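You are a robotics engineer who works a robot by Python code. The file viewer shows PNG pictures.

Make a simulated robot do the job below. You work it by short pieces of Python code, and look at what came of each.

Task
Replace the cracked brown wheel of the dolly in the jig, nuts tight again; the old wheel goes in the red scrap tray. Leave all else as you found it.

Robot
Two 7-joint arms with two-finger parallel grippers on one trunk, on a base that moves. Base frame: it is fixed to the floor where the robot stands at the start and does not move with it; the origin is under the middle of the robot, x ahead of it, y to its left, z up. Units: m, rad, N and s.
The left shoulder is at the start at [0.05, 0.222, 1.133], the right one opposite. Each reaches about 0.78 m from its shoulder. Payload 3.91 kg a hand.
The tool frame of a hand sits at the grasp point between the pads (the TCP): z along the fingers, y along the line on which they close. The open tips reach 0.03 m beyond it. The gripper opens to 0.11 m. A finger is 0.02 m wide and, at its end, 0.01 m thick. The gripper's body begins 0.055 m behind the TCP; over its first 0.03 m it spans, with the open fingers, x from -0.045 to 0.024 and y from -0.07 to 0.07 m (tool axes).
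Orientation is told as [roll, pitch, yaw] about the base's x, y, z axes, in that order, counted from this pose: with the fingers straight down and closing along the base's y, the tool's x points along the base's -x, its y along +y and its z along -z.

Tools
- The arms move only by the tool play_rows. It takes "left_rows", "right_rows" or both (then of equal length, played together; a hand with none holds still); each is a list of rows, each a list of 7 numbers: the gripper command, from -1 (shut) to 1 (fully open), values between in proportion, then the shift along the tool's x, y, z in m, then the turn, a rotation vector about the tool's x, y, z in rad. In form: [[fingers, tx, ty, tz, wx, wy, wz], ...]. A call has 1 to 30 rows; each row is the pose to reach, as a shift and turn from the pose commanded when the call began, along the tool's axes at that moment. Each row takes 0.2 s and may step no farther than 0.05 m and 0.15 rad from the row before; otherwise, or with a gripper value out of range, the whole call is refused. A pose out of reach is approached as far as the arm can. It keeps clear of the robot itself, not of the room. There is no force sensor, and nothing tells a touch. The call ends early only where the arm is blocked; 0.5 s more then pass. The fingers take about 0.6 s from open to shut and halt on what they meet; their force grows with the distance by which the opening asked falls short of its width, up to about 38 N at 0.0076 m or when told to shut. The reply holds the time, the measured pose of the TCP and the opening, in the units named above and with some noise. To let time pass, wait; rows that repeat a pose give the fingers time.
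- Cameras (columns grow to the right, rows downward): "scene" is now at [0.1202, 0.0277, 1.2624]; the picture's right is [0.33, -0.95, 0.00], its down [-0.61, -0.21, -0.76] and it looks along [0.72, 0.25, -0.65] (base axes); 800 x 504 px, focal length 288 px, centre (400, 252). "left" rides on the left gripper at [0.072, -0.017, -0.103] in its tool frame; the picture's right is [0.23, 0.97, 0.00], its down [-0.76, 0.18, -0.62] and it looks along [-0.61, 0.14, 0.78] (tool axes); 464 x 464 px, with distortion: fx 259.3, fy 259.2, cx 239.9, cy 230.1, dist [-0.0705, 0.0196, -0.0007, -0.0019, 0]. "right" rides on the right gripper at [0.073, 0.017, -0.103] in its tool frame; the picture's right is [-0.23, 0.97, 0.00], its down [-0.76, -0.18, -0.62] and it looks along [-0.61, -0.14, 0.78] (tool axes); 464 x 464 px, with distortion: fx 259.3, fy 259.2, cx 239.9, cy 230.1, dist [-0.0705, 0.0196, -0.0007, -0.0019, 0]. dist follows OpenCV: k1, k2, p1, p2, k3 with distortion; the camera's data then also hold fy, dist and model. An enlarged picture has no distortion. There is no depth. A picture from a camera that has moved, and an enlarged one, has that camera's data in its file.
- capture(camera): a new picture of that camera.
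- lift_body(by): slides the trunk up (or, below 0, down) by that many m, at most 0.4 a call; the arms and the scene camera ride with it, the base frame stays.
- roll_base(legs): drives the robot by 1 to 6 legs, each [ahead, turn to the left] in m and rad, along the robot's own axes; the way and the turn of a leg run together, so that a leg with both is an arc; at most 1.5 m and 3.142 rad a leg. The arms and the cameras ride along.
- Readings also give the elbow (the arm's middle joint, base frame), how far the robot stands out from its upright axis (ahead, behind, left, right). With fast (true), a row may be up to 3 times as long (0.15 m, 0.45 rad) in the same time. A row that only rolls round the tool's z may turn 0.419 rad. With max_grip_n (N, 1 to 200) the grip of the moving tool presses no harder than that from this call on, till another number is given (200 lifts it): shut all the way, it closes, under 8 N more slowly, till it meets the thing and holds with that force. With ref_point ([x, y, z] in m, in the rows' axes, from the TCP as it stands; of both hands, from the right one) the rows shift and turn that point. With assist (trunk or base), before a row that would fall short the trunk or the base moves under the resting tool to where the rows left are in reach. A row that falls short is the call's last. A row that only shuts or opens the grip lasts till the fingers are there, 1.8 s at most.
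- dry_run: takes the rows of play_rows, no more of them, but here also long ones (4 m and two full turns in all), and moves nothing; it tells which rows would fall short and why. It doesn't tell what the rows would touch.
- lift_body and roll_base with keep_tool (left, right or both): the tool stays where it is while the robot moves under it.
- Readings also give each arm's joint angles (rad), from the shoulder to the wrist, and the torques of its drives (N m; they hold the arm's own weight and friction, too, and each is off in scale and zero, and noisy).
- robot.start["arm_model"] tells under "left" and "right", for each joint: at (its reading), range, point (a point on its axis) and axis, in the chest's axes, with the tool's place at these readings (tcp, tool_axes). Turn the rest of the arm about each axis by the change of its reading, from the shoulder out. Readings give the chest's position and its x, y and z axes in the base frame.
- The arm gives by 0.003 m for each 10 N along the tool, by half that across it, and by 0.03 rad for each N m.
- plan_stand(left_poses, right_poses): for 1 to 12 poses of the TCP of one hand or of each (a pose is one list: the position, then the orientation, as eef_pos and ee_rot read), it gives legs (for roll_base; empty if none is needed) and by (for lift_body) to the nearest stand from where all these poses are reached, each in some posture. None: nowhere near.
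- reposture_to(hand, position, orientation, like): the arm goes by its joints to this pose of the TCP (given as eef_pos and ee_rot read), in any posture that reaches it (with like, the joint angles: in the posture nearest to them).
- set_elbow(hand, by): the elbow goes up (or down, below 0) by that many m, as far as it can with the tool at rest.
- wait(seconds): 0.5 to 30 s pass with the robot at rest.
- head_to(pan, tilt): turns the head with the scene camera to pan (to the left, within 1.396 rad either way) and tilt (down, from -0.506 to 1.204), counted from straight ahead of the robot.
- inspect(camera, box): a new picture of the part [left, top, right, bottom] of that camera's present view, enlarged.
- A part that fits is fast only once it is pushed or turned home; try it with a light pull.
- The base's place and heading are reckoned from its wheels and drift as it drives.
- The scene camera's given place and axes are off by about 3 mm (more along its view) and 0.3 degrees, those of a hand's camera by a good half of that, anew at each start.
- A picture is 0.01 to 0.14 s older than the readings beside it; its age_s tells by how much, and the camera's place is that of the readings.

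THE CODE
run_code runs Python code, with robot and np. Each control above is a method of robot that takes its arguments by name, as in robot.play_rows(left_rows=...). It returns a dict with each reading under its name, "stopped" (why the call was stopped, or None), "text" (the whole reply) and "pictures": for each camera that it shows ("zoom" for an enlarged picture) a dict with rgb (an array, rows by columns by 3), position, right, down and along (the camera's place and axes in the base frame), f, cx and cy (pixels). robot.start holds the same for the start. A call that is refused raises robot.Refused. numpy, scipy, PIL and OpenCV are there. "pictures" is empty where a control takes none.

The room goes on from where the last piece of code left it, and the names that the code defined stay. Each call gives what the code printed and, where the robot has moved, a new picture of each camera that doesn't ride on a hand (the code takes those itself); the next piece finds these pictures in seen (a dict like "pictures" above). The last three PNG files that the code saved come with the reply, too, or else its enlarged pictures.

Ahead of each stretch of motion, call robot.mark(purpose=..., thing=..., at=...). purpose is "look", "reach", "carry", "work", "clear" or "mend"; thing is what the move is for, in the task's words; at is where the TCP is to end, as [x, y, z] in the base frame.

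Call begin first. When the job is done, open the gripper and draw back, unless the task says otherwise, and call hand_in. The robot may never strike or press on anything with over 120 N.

Request:
begin()

```text
The code runs in /workdir/runs/start0.
t: 0.0
left_eef_pos: [0.3956, 0.3136, 1.1578]
left_ee_rot: [0.0, 0.001, -0.001]
left_finger_gap: 0.1099
left_joint angles: [-0.344, 2.304, 0.611, 1.696, 2.265, -1.614, 0.494]
left_joint torques: [8.15, 5.62, 4.84, -3.7, 0.03, -0.04, -0.04]
left_elbow: [0.1346, 0.4363, 1.3233]
right_eef_pos: [0.3406, -0.0093, 1.1141]
right_ee_rot: [0.002, 0.0, 0.001]
right_finger_gap: 0.1102
right_joint angles: [1.859, 0.283, -1.304, 1.785, -1.213, 1.838, -1.552]
right_joint torques: [11.81, 0.66, 5.5, -2.66, -0.03, -0.14, 0.02]
right_elbow: [0.3296, -0.2865, 1.2195]
trunk travel left (down, up): [-0.375, 0.107]
robot x, y, heading: [0.0023, 0.0013, -0.001]
stands out: [0.442, 0.293, 0.51, 0.344]
chest position: [0.0001, 0.0009, 1.1331]
chest axes: [[1.0, 0.0, 0.0], [0.0, 1.0, 0.0], [0.0, 0.0, 1.0]]
head pan, tilt: [0.333, 0.702]
at 0 s; pictures: scene
```

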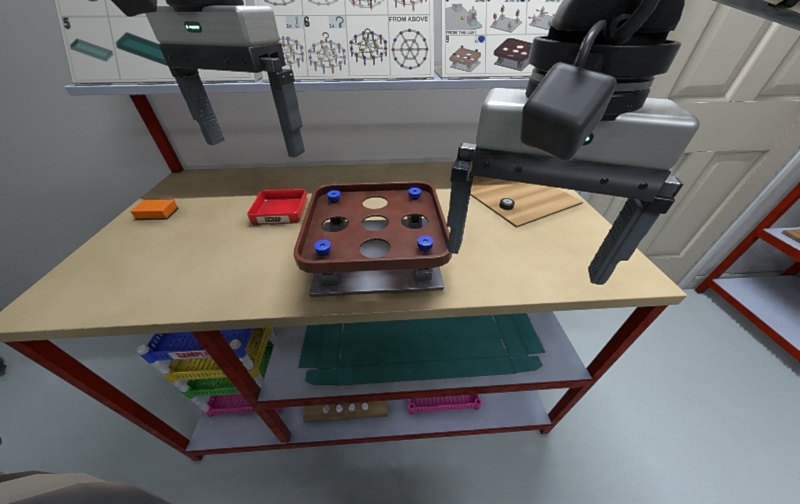

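```python
print(robot.start.keys())
print(robot.start['text'])
p=robot.start['pictures']['scene']
print({k:v for k,v in p.items() if k!='rgb'})
r=robot.inspect(camera='scene',box=[280,170,470,310])
r=robot.inspect(camera='scene',box=[430,0,560,85])
r=robot.inspect(camera='scene',box=[450,160,600,250])
print(robot.start['arm_model'])
```

```text
dict_keys(['stopped', 'text', 't', 'left_eef_pos', 'left_ee_rot', 'left_finger_gap', 'left_joint angles', 'left_joint torques', 'left_elbow', 'right_eef_pos', 'right_ee_rot', 'right_finger_gap', 'right_joint angles', 'right_joint torques', 'right_elbow', 'trunk travel left (down, up)', 'robot x, y, heading', 'stands out', 'chest position', 'chest axes', 'head pan, tilt', 'pictures', 'arm_model'])
t: 0.0
left_eef_pos: [0.3956, 0.3136, 1.1578]
left_ee_rot: [0.0, 0.001, -0.001]
left_finger_gap: 0.1099
left_joint angles: [-0.344, 2.304, 0.611, 1.696, 2.265, -1.614, 0.494]
left_joint torques: [8.15, 5.62, 4.84, -3.7, 0.03, -0.04, -0.04]
left_elbow: [0.1346, 0.4363, 1.3233]
right_eef_pos: [0.3406, -0.0093, 1.1141]
right_ee_rot: [0.002, 0.0, 0.001]
right_finger_gap: 0.1102
right_joint angles: [1.859, 0.283, -1.304, 1.785, -1.213, 1.838, -1.552]
right_joint torques: [11.81, 0.66, 5.5, -2.66, -0.03, -0.14, 0.02]
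right_elbow: [0.3296, -0.2865, 1.2195]
trunk travel left (down, up): [-0.375, 0.107]
robot x, y, heading: [0.0023, 0.0013, -0.001]
stands out: [0.442, 0.293, 0.51, 0.344]
chest position: [0.0001, 0.0009, 1.1331]
chest axes: [[1.0, 0.0, 0.0], [0.0, 1.0, 0.0], [0.0, 0.0, 1.0]]
head pan, tilt: [0.333, 0.702]
{'position': array([0.1202, 0.0277, 1.2624]), 'right': array([ 0.3268, -0.9451,  0.    ]), 'down': array([-0.6103, -0.211 , -0.7635]), 'along': array([ 0.7216,  0.2495, -0.6458]), 'f': 288.0, 'cx': 400.0, 'cy': 252.0, 'age_s': 0.023}
{'left': {'at': [-0.34435, 2.30383, 0.60999, 1.69576, 2.26631, -1.61478, 0.49393], 'range': [[-1.15192, 2.96706], [-0.40143, 2.56563], [-2.56563, 2.56563], [0.03491, 2.51327], [-2.86234, 2.86234], [-2.00713, 2.00713], [-3.00197, 3.00197]], 'point': [[0.05, 0.1578, 0.0], [0.05, 0.2222, 0.0], [0.0702, 0.2886, 0.0562], [0.1355, 0.4357, 0.1899], [0.2234, 0.4059, 0.2069], [0.3957, 0.3133, 0.2156], [0.3958, 0.3133, 0.1606]], 'axis': [[0.0, -1.0, 0.0], [0.9413, 0.0, -0.3375], [-0.2259, -0.7431, -0.6299], [0.3336, 0.5485, -0.7667], [-0.8799, 0.473, -0.0446], [-0.4734, -0.8808, -0.0004], [-0.0007, -0.0001, 1.0]], 'slides': [False, False, False, False, False, False, False], 'tcp': [0.3958, 0.3133, 0.0256], 'tool_axes': [[-1.0, -0.0007, -0.0007], [-0.0007, 1.0, 0.0001], [0.0007, 0.0001, -1.0]]}, 'right': {'at': [1.85965, 0.28239, -1.30289, 1.78547, -1.21318, 1.83731, -1.55107], 'range': [[-1.15192, 2.96706], [-0.40143, 2.56563], [-2.56563, 2.56563], [0.03491, 2.51327], [-2.86234, 2.86234], [-2.00713, 2.00713], [-3.00197, 3.00197]], 'point': [[0.05, -0.1578, 0.0], [0.05, -0.2222, 0.0], [0.1322, -0.2471, 0.0244], [0.3276, -0.2867, 0.088], [0.3447, -0.1993, 0.1191], [0.3412, -0.0104, 0.1709], [0.3412, -0.0104, 0.1159]], 'axis': [[0.0, -1.0, 0.0], [0.2848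, 0.0, -0.9586], [0.9206, -0.2787, 0.2735], [-0.3454, -0.2542, 0.9034], [-0.0182, 0.9642, 0.2644], [-0.9998, -0.0188, 0.0], [0.0, 0.0011, -1.0]], 'slides': [False, False, False, False, False, False, False], 'tcp': [0.3412, -0.0102, -0.0191], 'tool_axes': [[-1.0, 0.0008, 0.0], [0.0008, 1.0, 0.0011], [0.0, 0.0011, -1.0]]}}
at 0 s; pictures: 002_zoom.png, 003_zoom.png, 004_zoom.png
```

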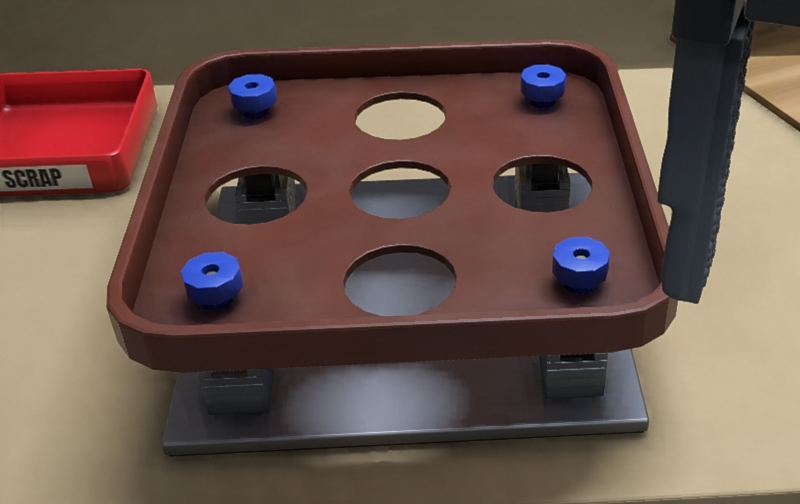

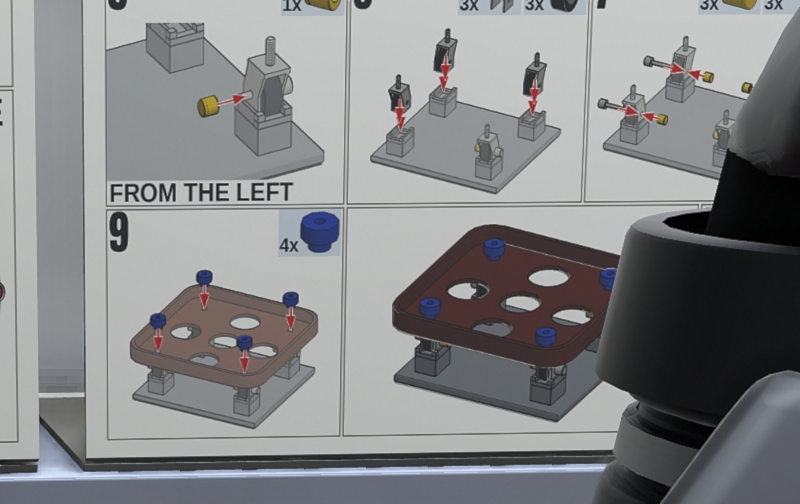

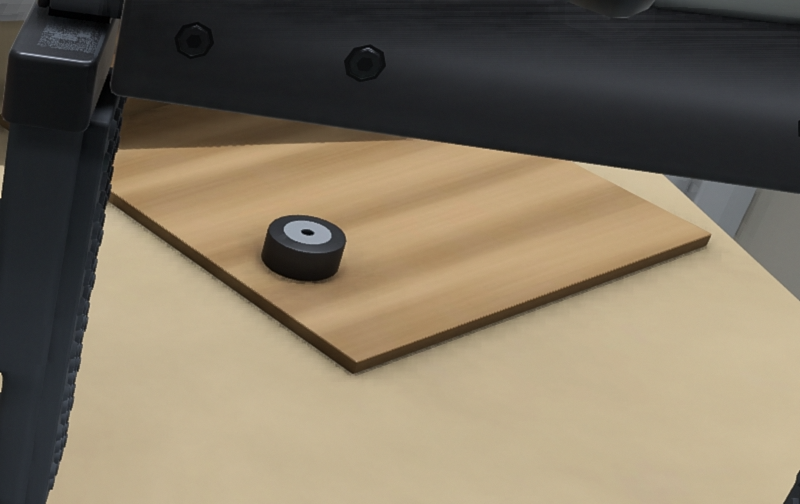

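```python
robot.mark(purpose="look",thing="assembly sheet of the dolly",at=[0.3406,-0.0093,1.1141])
r=robot.head_to(pan=0.05,tilt=0.1)
print(r['text'])
```

```text
t: 1.4
left_eef_pos: [0.3956, 0.3136, 1.1578]
left_ee_rot: [0.0, 0.001, -0.001]
left_finger_gap: 0.1099
left_joint angles: [-0.344, 2.304, 0.609, 1.696, 2.265, -1.614, 0.494]
left_joint torques: [8.08, 5.52, 4.89, -3.75, 0.06, -0.01, -0.05]
left_elbow: [0.1346, 0.4363, 1.3233]
right_eef_pos: [0.3406, -0.0094, 1.1141]
right_ee_rot: [0.002, 0.0, 0.001]
right_finger_gap: 0.1102
right_joint angles: [1.859, 0.283, -1.304, 1.785, -1.213, 1.838, -1.552]
right_joint torques: [11.68, 0.86, 5.7, -2.24, -0.01, -0.19, 0.01]
right_elbow: [0.3296, -0.2865, 1.2195]
trunk travel left (down, up): [-0.375, 0.107]
robot x, y, heading: [0.0023, 0.0013, -0.001]
stands out: [0.442, 0.293, 0.51, 0.344]
chest position: [0.0001, 0.0009, 1.1331]
chest axes: [[1.0, 0.0, 0.0], [0.0, 1.0, 0.0], [0.0, 0.0, 1.0]]
head pan, tilt: [0.051, 0.101]
at 1 s; pictures: scene
```

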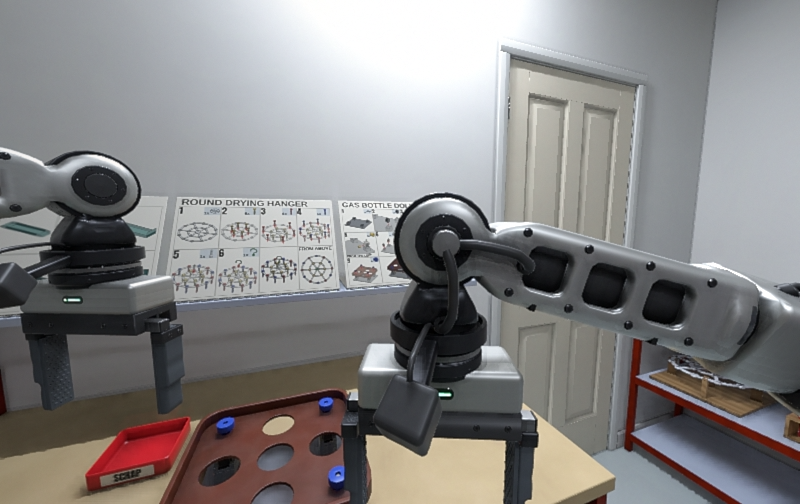

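```python
S0=robot.start['pictures']['scene']
S1=seen['scene']
from PIL import Image
import cv2
def save(p,n): Image.fromarray(p['rgb']).save(n)
L0=robot.capture(camera='left')['pictures']['left']
R0=robot.capture(camera='right')['pictures']['right']
save(L0,'l0.png');save(R0,'r0.png')
z=robot.inspect(camera='scene',box=[325,195,465,290])['pictures']['zoom'];save(z,'z.png')
for p in (S1,L0,R0): print({k:v for k,v in p.items() if k!='rgb'})
```

```text
{'position': array([0.132 , 0.0046, 1.3173]), 'right': array([ 0.0508, -0.9987,  0.    ]), 'down': array([-0.101 , -0.0051, -0.9949]), 'along': array([ 0.9936,  0.0506, -0.1011]), 'f': 288.0, 'cx': 400.0, 'cy': 252.0, 'age_s': 0.026}
{'position': array([0.325 , 0.2956, 1.2608]), 'right': array([-0.2278,  0.9737,  0.    ]), 'down': array([0.7619, 0.1782, 0.6228]), 'along': array([ 0.6064,  0.1418, -0.7824]), 'f': 259.3, 'cx': 239.9, 'cy': 230.1, 'fy': 259.2, 'dist': array([-0.0705,  0.0196, -0.0007, -0.0019,  0.    ]), 'model': 'radial', 'age_s': 0.05}
{'position': array([0.2684, 0.0067, 1.2166]), 'right': array([0.23  , 0.9732, 0.0017]), 'down': array([ 0.7602, -0.1808,  0.6241]), 'along': array([ 0.6077, -0.1422, -0.7814]), 'f': 259.3, 'cx': 239.9, 'cy': 230.1, 'fy': 259.2, 'dist': array([-0.0705,  0.0196, -0.0007, -0.0019,  0.    ]), 'model': 'radial', 'age_s': 0.045}
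at 1 s; pictures: l0.png, r0.png, z.png
```

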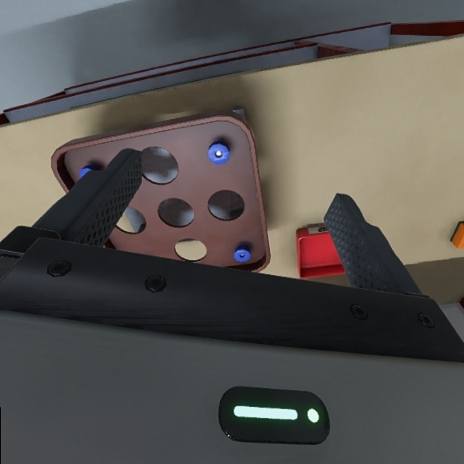

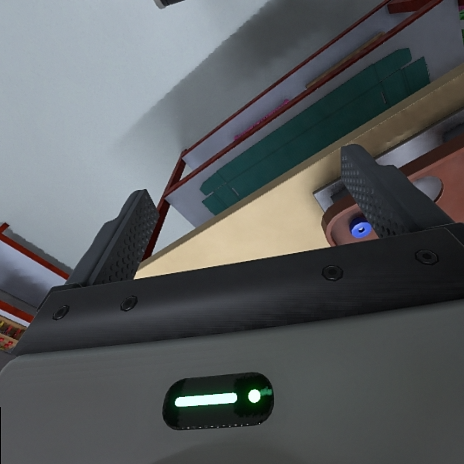

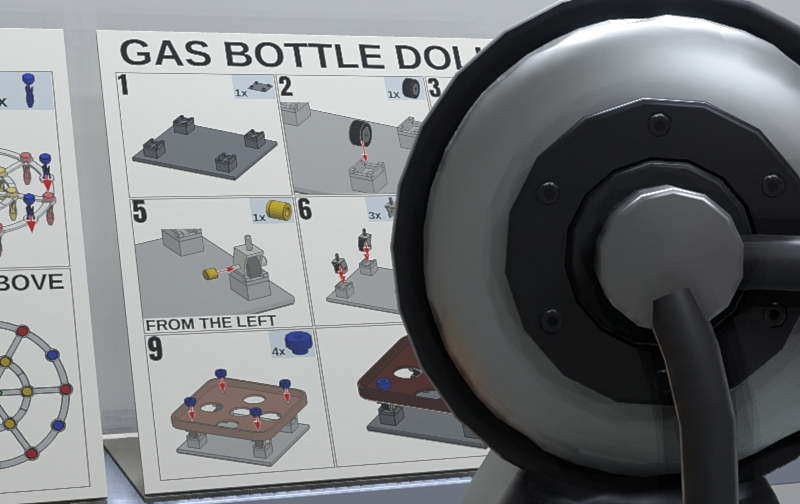

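```python
from scipy.spatial.transform import Rotation as Rot
np.set_printoptions(precision=4,suppress=True,linewidth=150)
def ray(p,u,v):
    if 'dist' in p and p.get('dist') is not None:
        K=np.array([[p['f'],0,p['cx']],[0,p.get('fy',p['f']),p['cy']],[0,0,1]])
        x,y=cv2.undistortPoints(np.array([[[u,v]]],float),K,np.array(p['dist']))[0,0]
    else:
        x=(u-p['cx'])/p['f'];y=(v-p['cy'])/p.get('fy',p['f'])
    d=np.array(p['along'])+x*np.array(p['right'])+y*np.array(p['down'])
    return np.array(p['position']),d/np.linalg.norm(d)
def proj(p,X):
    X=np.atleast_2d(X)-p['position']
    c=np.stack([X@p['right'],X@p['down'],X@p['along']],1)
    K=np.array([[p['f'],0,p['cx']],[0,p.get('fy',p['f']),p['cy']],[0,0,1]])
    d=np.array(p['dist']) if p.get('dist') is not None else np.zeros(5)
    return cv2.projectPoints(c,np.zeros(3),np.zeros(3),K,d)[0][:,0]
def tri(*obs):
    A=np.zeros((3,3));b=np.zeros(3);rs=[]
    for p,u,v in obs:
        o,d=ray(p,u,v);M=np.eye(3)-np.outer(d,d);A+=M;b+=M@o;rs.append((o,M))
    X=np.linalg.solve(A,b)
    return X,np.array([np.linalg.norm(M@(X-o)) for o,M in rs])
def onz(p,u,v,z):
    o,d=ray(p,u,v);return o+d*(z-o[2])/d[2]
def zs(u,v,box=(280,170,470,310)):
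    pass
print(tri((S0,322.5,244.3),(L0,219,153.5)))
print(tri((S0,334,193.5),(L0,242,256)))
print(tri((S0,425.5,240.5),(R0,361,229)))
print(tri((S0,414.5,190.5),(S1,326,402)))
# tray corner
print(tri((S0,247.5,214),(L0,333,228)))
za=robot.inspect(camera='left',box=[40,90,290,300])['pictures']['zoom'];save(za,'a.png')
zb=robot.inspect(camera='right',box=[290,100,464,270])['pictures']['zoom'];save(zb,'b.png')
print({k:v for k,v in za.items() if k!='rgb'})
```

```text
(array([0.4623, 0.298 , 0.9314]), array([0.0018, 0.0018]))
(array([0.6389, 0.3718, 0.9306]), array([0.0016, 0.0016]))
(array([0.5076, 0.1146, 0.9545]), array([0.0004, 0.0004]))
(array([0.6898, 0.1887, 0.9454]), array([0.0011, 0.0011]))
(array([0.5354, 0.5168, 0.9174]), array([0.0157, 0.0157]))
{'position': array([0.325 , 0.2956, 1.2608]), 'right': array([-0.2278,  0.9737,  0.    ]), 'down': array([0.7619, 0.1782, 0.6228]), 'along': array([ 0.6064,  0.1418, -0.7824]), 'f': 461.7, 'cx': 372.3, 'cy': 297.7, 'age_s': 0.05}
at 1 s; pictures: a.png, b.png
```

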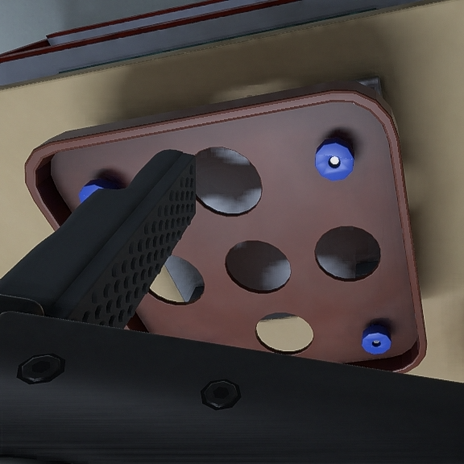

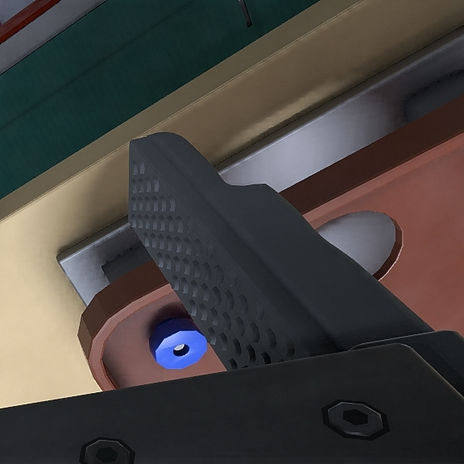

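```python
for n,uv in dict(FL=(330.2,233.8+0),).items(): pass
Z=lambda u,v:(280+u*190/800,170+(v)*190/800+ (140-504*190/800)/2)
r=robot.inspect(camera='scene',box=[70,370,400,504]);print({k:v for k,v in r['pictures']['zoom'].items() if k!='rgb'})
for uv in [(322.5,244.3),(334,193.5),(425.5,240.5),(414.5,190.5)]: print(onz(S0,*uv,0.931))
Image.fromarray(S0['rgb']).resize((1600,1008),Image.LANCZOS).save('s0.png')
Image.fromarray(L0['rgb']).resize((1392,1392),Image.LANCZOS).save('l0.png')
Image.fromarray(R0['rgb']).resize((1392,1392),Image.LANCZOS).save('r0.png')
```

```text
{'position': array([0.132 , 0.0046, 1.3173]), 'right': array([ 0.0508, -0.9987,  0.    ]), 'down': array([-0.101 , -0.0051, -0.9949]), 'along': array([ 0.9936,  0.0506, -0.1011]), 'f': 698.1, 'cx': 800.0, 'cy': -106.9, 'age_s': 0.026}
[0.4646 0.2977 0.931 ]
[0.6407 0.3714 0.931 ]
[0.5376 0.1215 0.931 ]
[0.7163 0.1972 0.931 ]
at 1 s; pictures: s0.png, l0.png, r0.png
```

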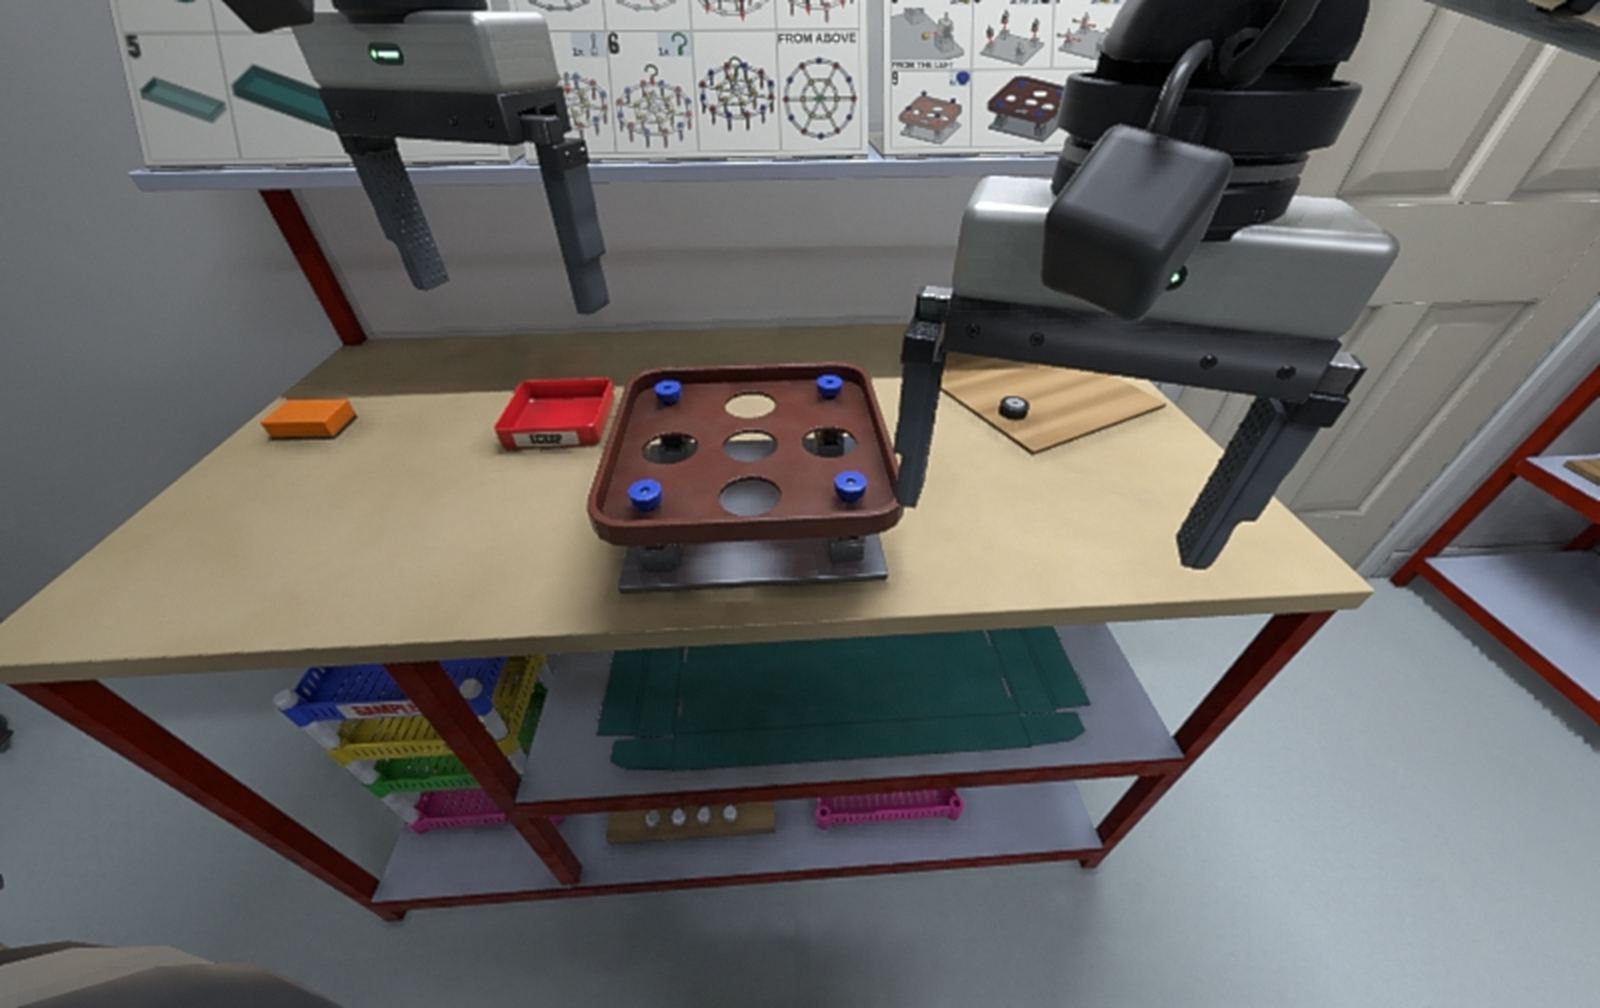

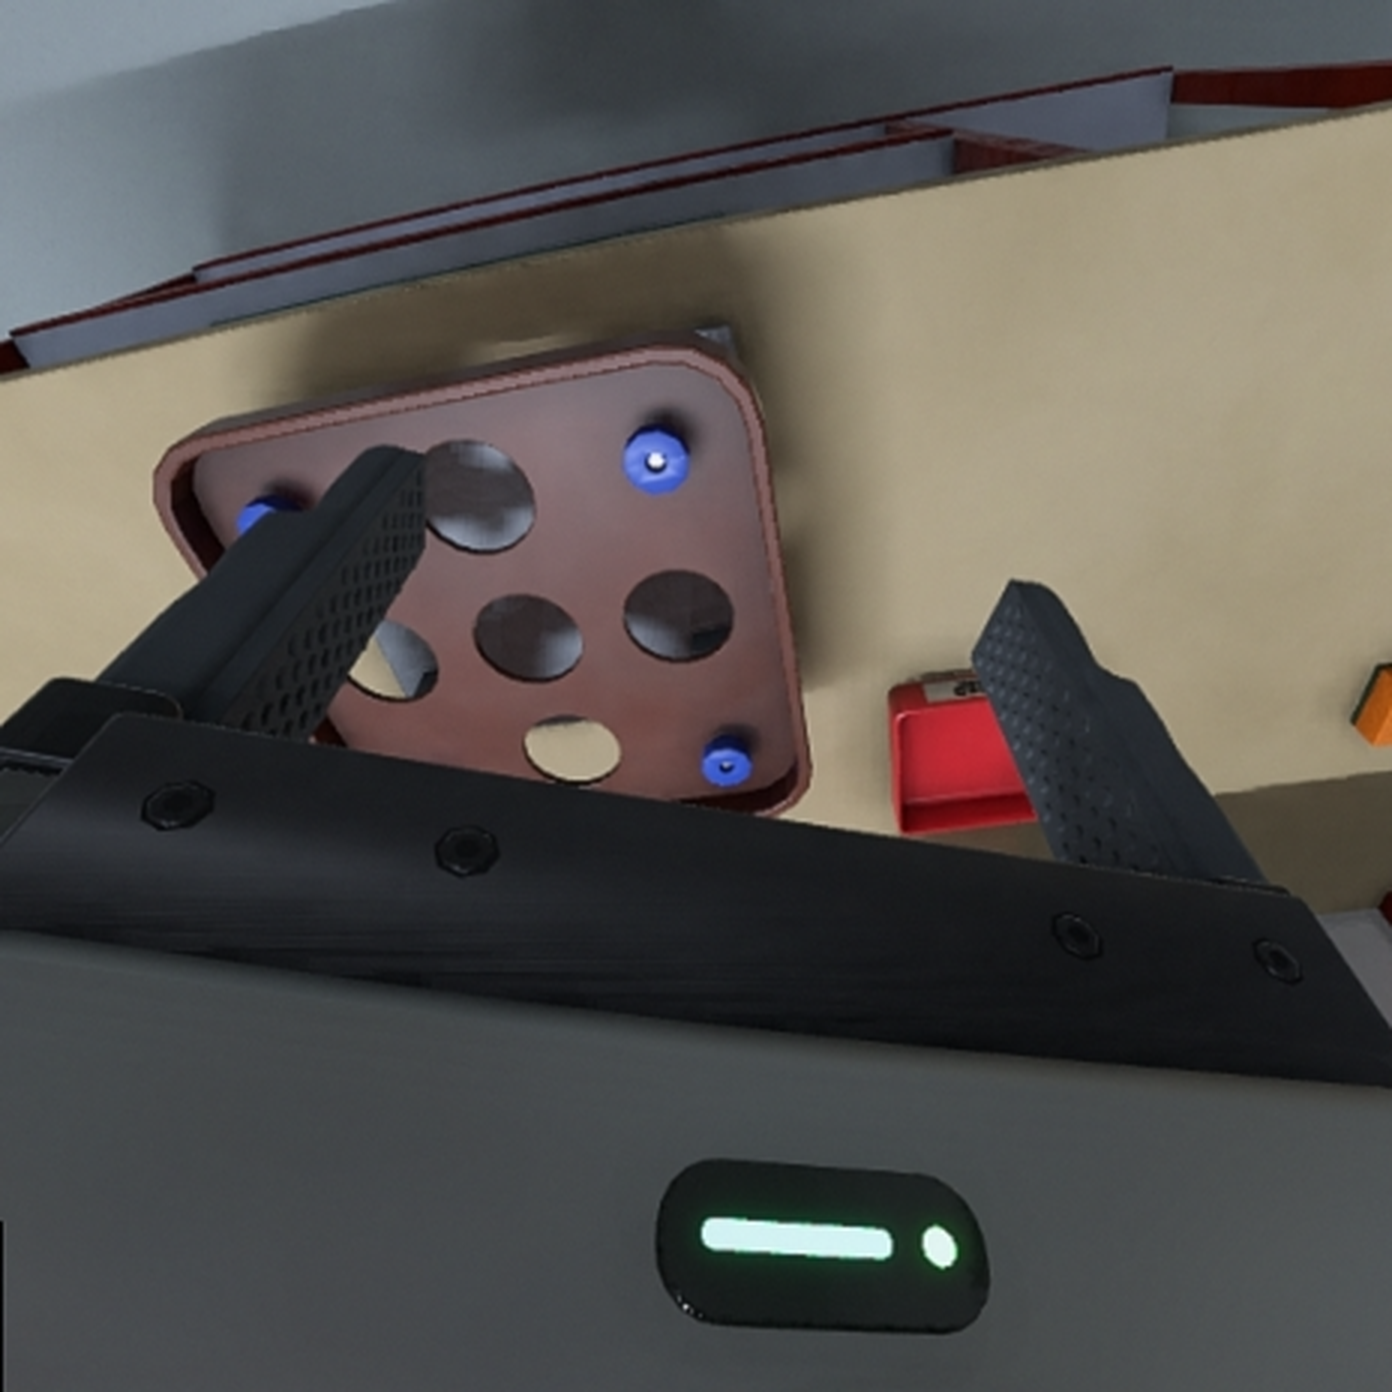

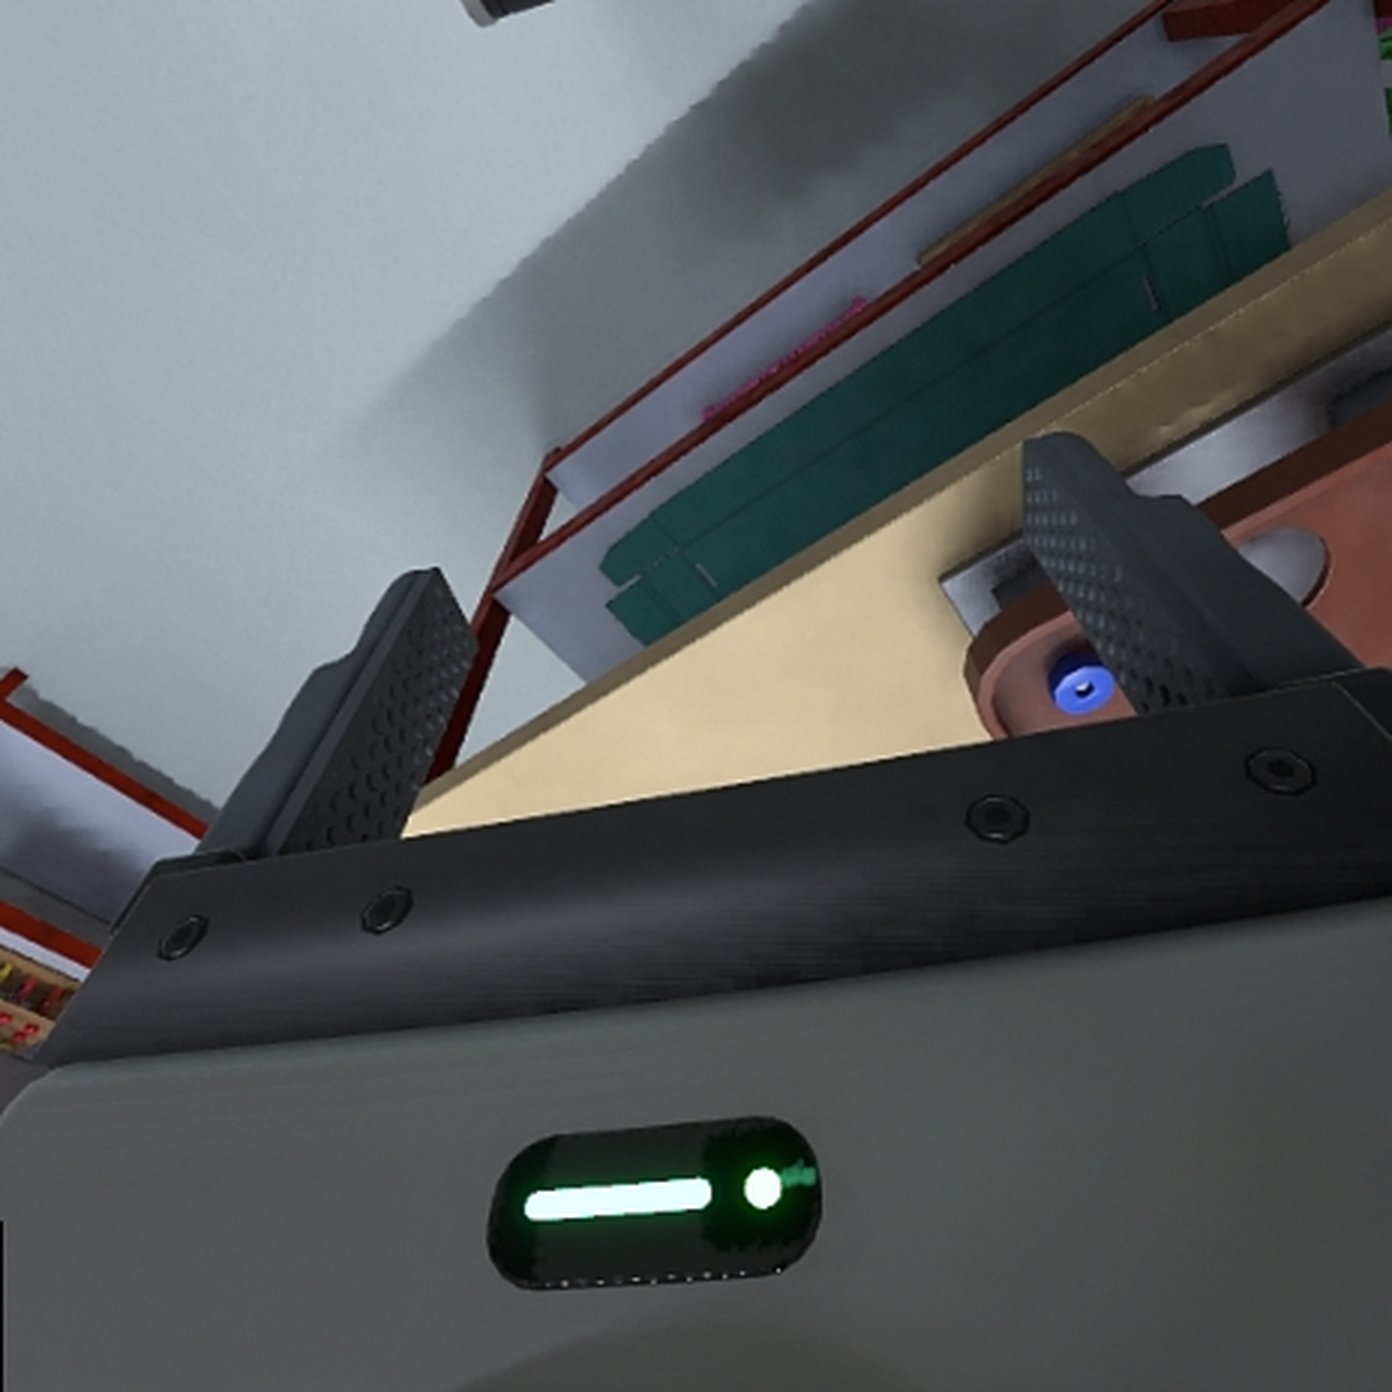

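```python
print(tri((S0,310.3,292.5),(L0,726/3,326/3)))
print(tri((S0,443.5,286.5),(R0,940/3,579/3)))
print(tri((S0,299.5,213),(L0,890/3,700/3)))
for z in (0.82,0.83,0.84):
    a=onz(S0,0,333,z);b=onz(S0,685,295.5,z);c=onz(L0,0,378/3,z);d=onz(L0,1390/3,105/3,z)
    ang=np.arctan2(*(a-b)[:2][::-1])-np.pi/2
    n=np.array([np.cos(ang),np.sin(ang),0])
    print(z,a,b,c,d,ang,a@n,c@n,d@n)
```

```text
(array([0.4221, 0.3206, 0.8346]), array([0.0016, 0.0016]))
(array([0.4948, 0.0716, 0.8667]), array([0.0002, 0.0002]))
(array([0.6205, 0.4761, 0.8641]), array([0.0061, 0.0061]))
0.82 [0.1696 0.8003 0.82  ] [ 0.674  -0.3894  0.82  ] [ 0.5385 -0.0754  0.82  ] [0.2508 0.6043 0.82  ] 0.40102419062173533 0.46853254835739266 0.4663569736485682 0.46679000196822984
0.83 [0.1685 0.7828 0.83  ] [ 0.6615 -0.38    0.83  ] [ 0.5337 -0.067   0.83  ] [0.2525 0.5973 0.83  ] 0.40102419062173533 0.46068770201147297 0.46518294740859895 0.4656061520367982
0.84 [0.1674 0.7654 0.84  ] [ 0.649  -0.3706  0.84  ] [ 0.5288 -0.0585  0.84  ] [0.2542 0.5902 0.84  ] 0.40102419062173555 0.4528428556655534 0.4640089211686297 0.46442230210536667
at 1 s; pictures: none, as the robot has not moved
```

```python
robot.mark(purpose="look",thing="room between the base and the bench",at=[0.3406,-0.0093,1.1141])
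r=robot.head_to(pan=0.4,tilt=1.05)
```

```text
at 3 s; pictures: scene
```

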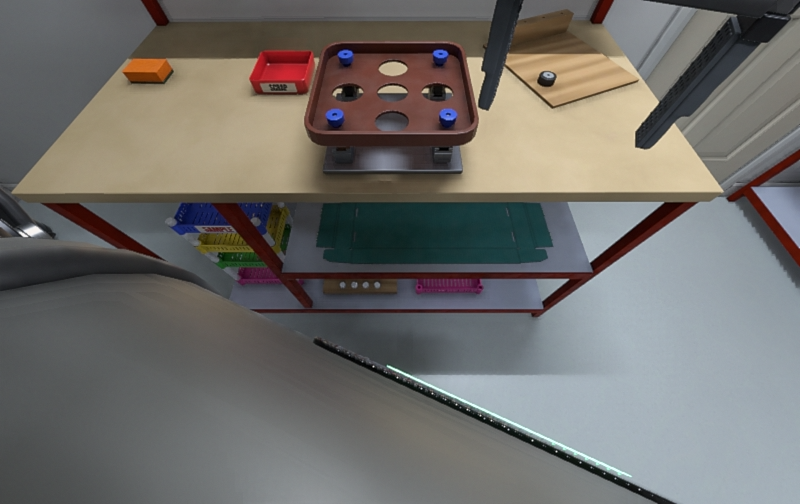

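```python
S2=seen['scene']
TH=0.401
nA=np.array([np.cos(TH),np.sin(TH),0]);nB=np.array([-np.sin(TH),np.cos(TH),0])
ab=lambda X:np.array([X@nA,X@nB,X[2]])
print('foot',ab(onz(S2,535,317,0)),ab(onz(S0,543,433,0)),ab(onz(R0,556/3,450/3,0)))
print(ab(tri((S0,1182/2,760/2),(R0,497/3,592/3))[0]))
for z in (0,0.1,0.2,0.3,0.5): print(z,onz(R0,485/3,22/3,z),onz(R0,550/3,3/3,z))
print('wheel',ab(onz(S2,547,76,0.845)),'tray',ab(onz(S2,283,78,0.825)))
for uv in [(335.3,115.5),(345.5,55.5),(448.5,114),(440,54.5)]: print(ab(onz(S2,*uv,0.931)))
z=robot.inspect(camera='right',box=[120,0,220,100])['pictures']['zoom'];save(z,'a.png')
z=robot.inspect(camera='scene',box=[300,30,490,180])['pictures']['zoom'];save(z,'b.png')
z=robot.inspect(camera='scene',box=[470,0,650,115])['pictures']['zoom'];save(z,'c.png')
```

```text
foot [ 0.482  -0.6074  0.    ] [ 0.4838 -0.6043  0.    ] [ 0.4772 -0.5905  0.    ]
[ 0.4661 -0.5692  0.4767]
0 [ 0.1339 -0.2517  0.    ] [ 0.1359 -0.1683  0.    ]
0.1 [ 0.145  -0.2305  0.1   ] [ 0.1468 -0.1539  0.1   ]
0.2 [ 0.156  -0.2093  0.2   ] [ 0.1577 -0.1396  0.2   ]
0.3 [ 0.1671 -0.188   0.3   ] [ 0.1686 -0.1252  0.3   ]
0.5 [ 0.1892 -0.1455  0.5   ] [ 0.1904 -0.0964  0.5   ]
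wheel [ 0.8143 -0.3703  0.845 ] tray [0.8427 0.2772 0.825 ]
[0.5412 0.0919 0.931 ]
[0.7311 0.0925 0.931 ]
[ 0.5449 -0.0979  0.931 ]
[ 0.7346 -0.097   0.931 ]
at 3 s; pictures: a.png, b.png, c.png
```

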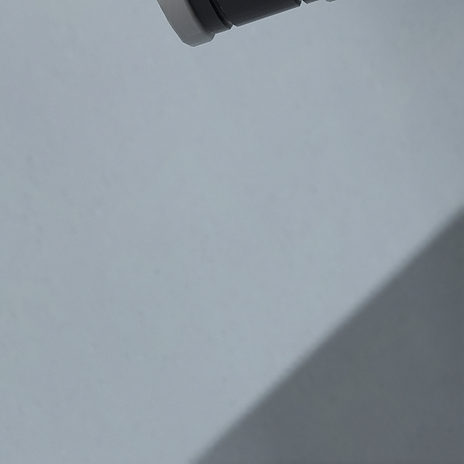

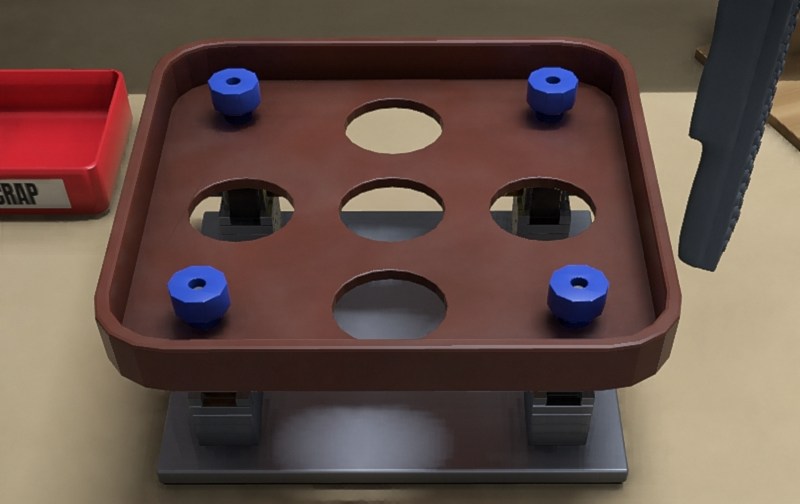

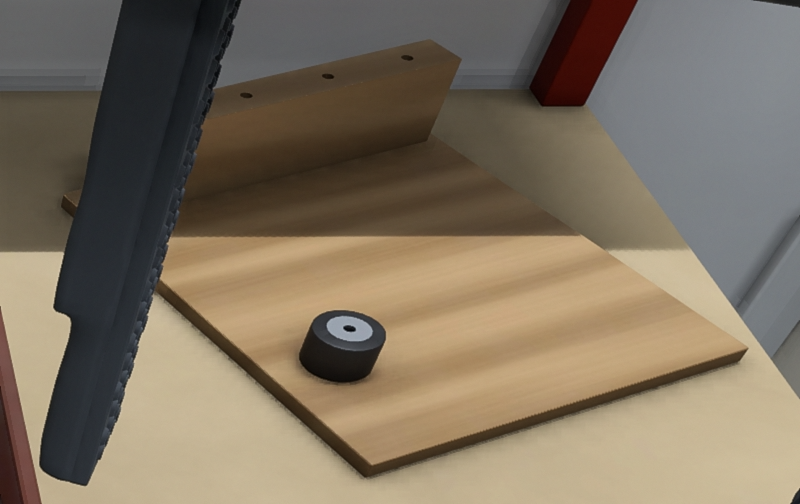

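```python
for p in (R0,L0):
    for u in (0,100,200,300,400,463):
        print(u,onz(p,u,0,0.0),onz(p,u,0,0.3))
W=lambda a,b,z:(a*nA+b*nB+np.array([0,0,z]))
print(robot.plan_stand(left_poses=[list(W(0.735,0.095,0.94))+[0,0,TH],list(W(0.544,0.095,0.87))+[0,0,TH],list(W(0.84,0.277,0.90))+[0,0,TH]],
 right_poses=[list(W(0.735,-0.095,0.94))+[0,0,TH],list(W(0.544,-0.095,0.94))+[0,0,TH],list(W(0.814,-0.37,0.85))+[0,0,TH]]))
import inspect as _i
print([m for m in dir(robot) if not m.startswith('_')])
```

```text
0 [-0.0272 -0.814   0.    ] [ 0.0457 -0.6116  0.3   ]
100 [ 0.0596 -0.4606  0.    ] [ 0.1111 -0.3453  0.3   ]
200 [ 0.1475 -0.1089  0.    ] [ 0.1773 -0.0804  0.3   ]
300 [0.2288 0.2434 0.    ] [0.2386 0.185  0.3   ]
400 [0.3058 0.6024 0.    ] [0.2966 0.4555 0.3   ]
463 [0.3563 0.8304 0.    ] [0.3346 0.6273 0.3   ]
0 [ 0.4283 -0.6062  0.    ] [ 0.4037 -0.3916  0.3   ]
100 [ 0.3455 -0.2375  0.    ] [ 0.3406 -0.1106  0.3   ]
200 [0.2646 0.1298 0.    ] [0.279  0.1693 0.3   ]
300 [0.1774 0.4942 0.    ] [0.2125 0.4469 0.3   ]
400 [ 0.0832  0.8624 -0.    ] [0.1407 0.7276 0.3   ]
463 [0.0248 1.0969 0.    ] [0.0962 0.9062 0.3   ]
{'stopped': None, 'text': 'legs: None\nby: None', 'legs': None, 'by': None, 'pictures': {}}
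['Refused', 'start']
at 3 s; pictures: scene
```

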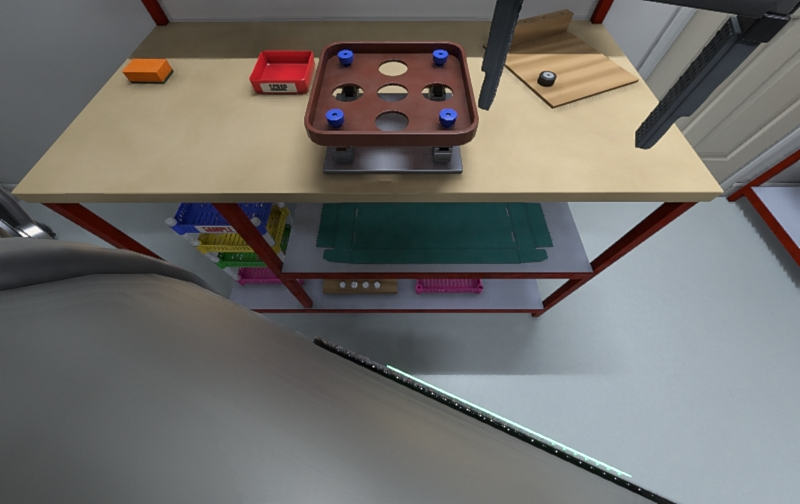

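```python
robot.mark(purpose="reach",thing="dolly in the jig",at=list(W(0.56,-0.01,1.114)))
r=robot.roll_base(legs=[[0,0.402],[0.22,0]])
print(r['text'])
r=robot.head_to(pan=0.0,tilt=0.75)
```

```text
t: 10.1
left_eef_pos: [0.399, 0.5086, 1.1589]
left_ee_rot: [0.001, 0.001, 0.403]
left_finger_gap: 0.1099
left_joint angles: [-0.344, 2.304, 0.609, 1.696, 2.265, -1.614, 0.494]
left_joint torques: [8.21, 5.44, 4.91, -3.71, 0.04, -0.02, -0.04]
left_elbow: [0.1115, 0.5198, 1.3248]
right_eef_pos: [0.476, 0.1891, 1.1145]
right_ee_rot: [0.003, 0.002, 0.401]
right_finger_gap: 0.1102
right_joint angles: [1.859, 0.283, -1.304, 1.785, -1.213, 1.838, -1.552]
right_joint torques: [11.99, 1.18, 5.76, -2.73, -0.03, -0.11, 0.03]
right_elbow: [0.5702, -0.0701, 1.2218]
trunk travel left (down, up): [-0.375, 0.107]
robot x, y, heading: [0.1585, 0.0657, 0.4]
stands out: [0.442, 0.293, 0.51, 0.344]
chest position: [0.1564, 0.0657, 1.1333]
chest axes: [[0.9208, 0.3901, 0.0], [-0.3901, 0.9208, 0.0], [0.0, 0.0, 1.0]]
head pan, tilt: [0.4, 1.051]
stopped in leg 2: the robot was blocked (the scanner: something stands in the base's way); the commanded pose is now the measured one
at 11 s; pictures: scene
```

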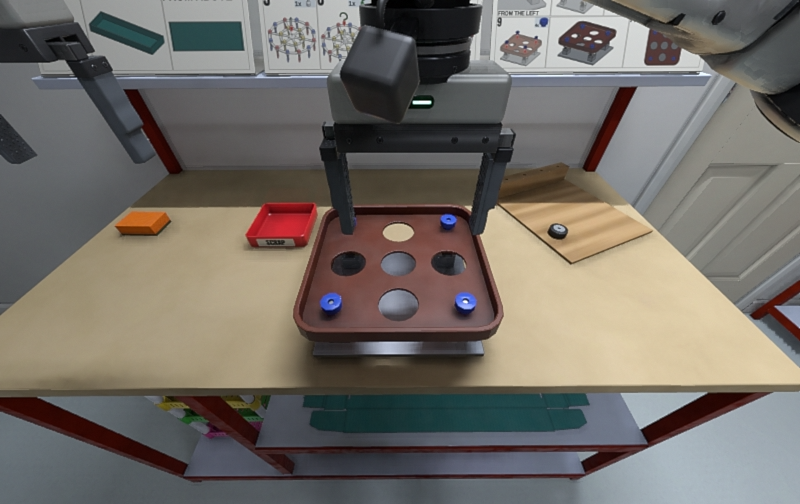

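```python
RZ=Rot.from_euler('z',TH).as_matrix()
D0=np.diag([-1.,1,-1])
ST={}
def upd(r):
    for k,v in r.items():
        if k not in('pictures',): ST[k]=v
    return r
upd(r)
def pose(h):
    p=RZ.T@np.array(ST[h+'_eef_pos']); R=RZ.T@Rot.from_euler('xyz',ST[h+'_ee_rot']).as_matrix()@D0
    return p,R
def ori(roll=0,pitch=0,yaw=0): return Rot.from_euler('xyz',[roll,pitch,yaw]).as_matrix()@D0
def rpy(R): return Rot.from_matrix(R@D0).as_euler('xyz')
def wpose(p,R): return list(map(float,RZ@p))+list(map(float,Rot.from_matrix(RZ@R@D0).as_euler('xyz')))
def B(p):
    q=dict(p)
    for k in('position','right','down','along'): q[k]=RZ.T@np.array(p[k])
    return q
def cap(c,n=None,scale=2):
    p=B(robot.capture(camera=c)['pictures'][c])
    if n: Image.fromarray(p['rgb']).resize((p['rgb'].shape[1]*scale,p['rgb'].shape[0]*scale),Image.LANCZOS).save(n)
    return p
def zoom(c,box,n=None):
    p=B(robot.inspect(camera=c,box=[int(round(x)) for x in box])['pictures']['zoom'])
    if n: save(p,n)
    return p
def zoomat(c,X,half,n=None):
    p=cap(c);u,v=proj(p,np.array(X,float))[0];H,Wd=p['rgb'].shape[:2]
    hw=half*Wd/H
    u=min(max(u,hw),Wd-hw);v=min(max(v,half),H-half)
    return zoom(c,[u-hw,v-half,u+hw,v+half],n)
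def mark(purpose,thing,at): robot.mark(purpose=purpose,thing=thing,at=[float(x) for x in RZ@np.array(at,float)])
def G(w): return float(np.clip(w/0.055-1,-1,1))
AM=robot.start['arm_model']
def fk(h,q,full=False):
    m=AM[h];R=np.eye(3);t=np.zeros(3);pts=[];axs=[]
    for i in range(7):
        ax=np.array(m['axis'][i]);ax=ax/np.linalg.norm(ax);pt=np.array(m['point'][i])
        pts.append(R@pt+t);axs.append(R@ax)
        Ri=Rot.from_rotvec(ax*(q[i]-m['at'][i])).as_matrix()
        t=R@(pt-Ri@pt)+t;R=R@Ri
    p=R@np.array(m['tcp'])+t;Rt=R@np.array(m['tool_axes']).T
    C=RZ.T@np.array(ST['chest axes']).T;c=RZ.T@np.array(ST['chest position'])
    if full: return C@p+c,C@Rt,[C@x+c for x in pts],[C@x for x in axs]
    return C@p+c,C@Rt
for h in('left','right'):
    print(pose(h),fk(h,ST[h+'_joint angles']))
S3=cap('scene')
z=zoom('scene',[290,195,510,365],'a.png')
R1=cap('right','b.png');L1=cap('left','c.png')
print(S3['position'])
```

```text
(array([0.5659, 0.3125, 1.1589]), array([[-1.   , -0.002, -0.001],
       [-0.002,  1.   ,  0.001],
       [ 0.001,  0.001, -1.   ]])) (array([0.5657, 0.3129, 1.1588]), array([[-1.    , -0.0009,  0.0015],
       [-0.0009,  1.    ,  0.0013],
       [-0.0015,  0.0013, -1.    ]]))
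(array([ 0.5121, -0.0117,  1.1145]), array([[-1.   ,  0.   , -0.002],
       [-0.   ,  1.   ,  0.003],
       [ 0.002,  0.003, -1.   ]])) (array([ 0.5111, -0.0112,  1.1138]), array([[-1.    ,  0.0014, -0.0012],
       [ 0.0014,  1.    , -0.0003],
       [ 0.0012, -0.0003, -1.    ]]))
[ 0.2931 -0.001   1.2584]
at 11 s; pictures: a.png, b.png, c.png
```

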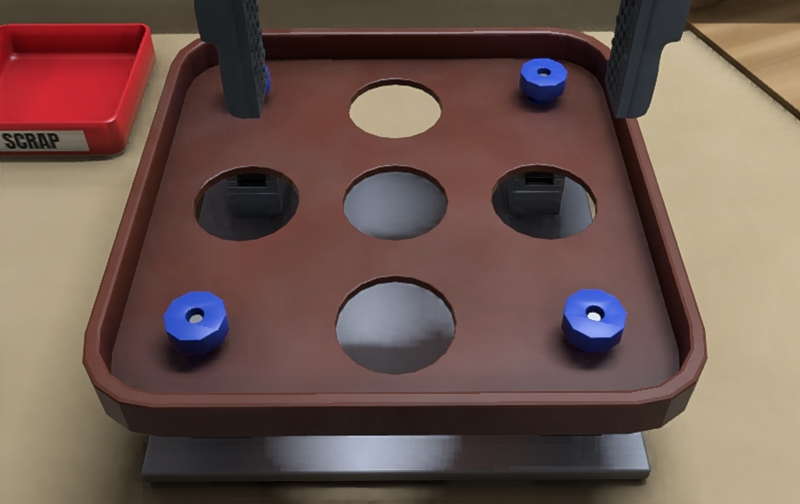

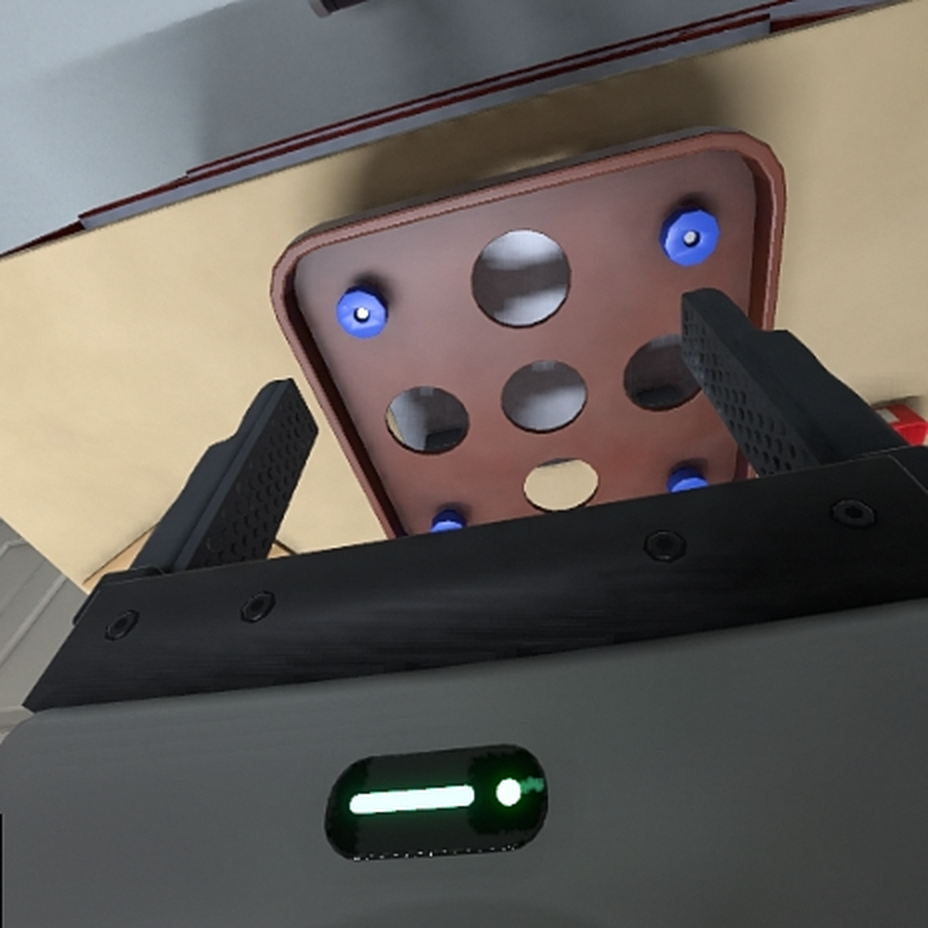

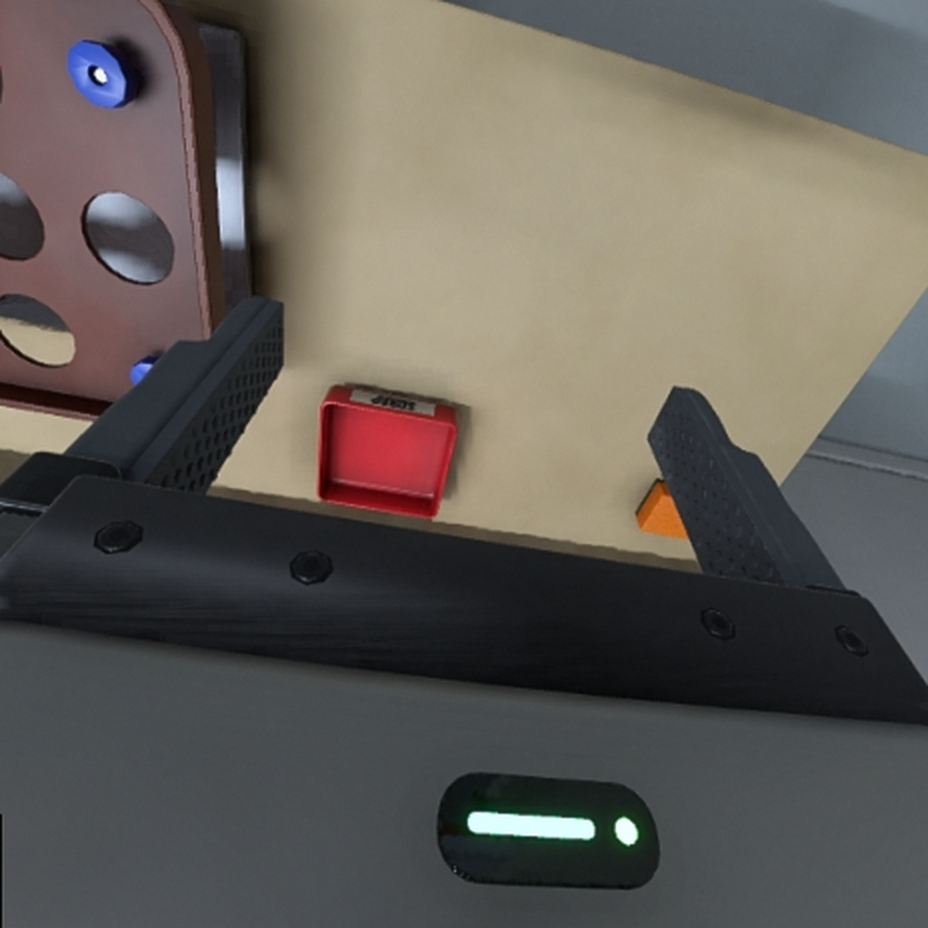

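```python
Z3=z
zr1=zoomat('right',[0.545,-0.098,0.931],35,'a.png')
zr2=zoomat('right',[0.541,0.092,0.931],35,'b.png')
zl1=zoomat('left',[0.541,0.092,0.931],35,'c.png')
for uv in[(196,316),(594,313),(544,72)]: print(onz(Z3,*uv,0.931))
```

```text
[0.5419 0.0956 0.931 ]
[ 0.5435 -0.0936  0.931 ]
[ 0.735  -0.0936  0.931 ]
at 11 s; pictures: a.png, b.png, c.png
```

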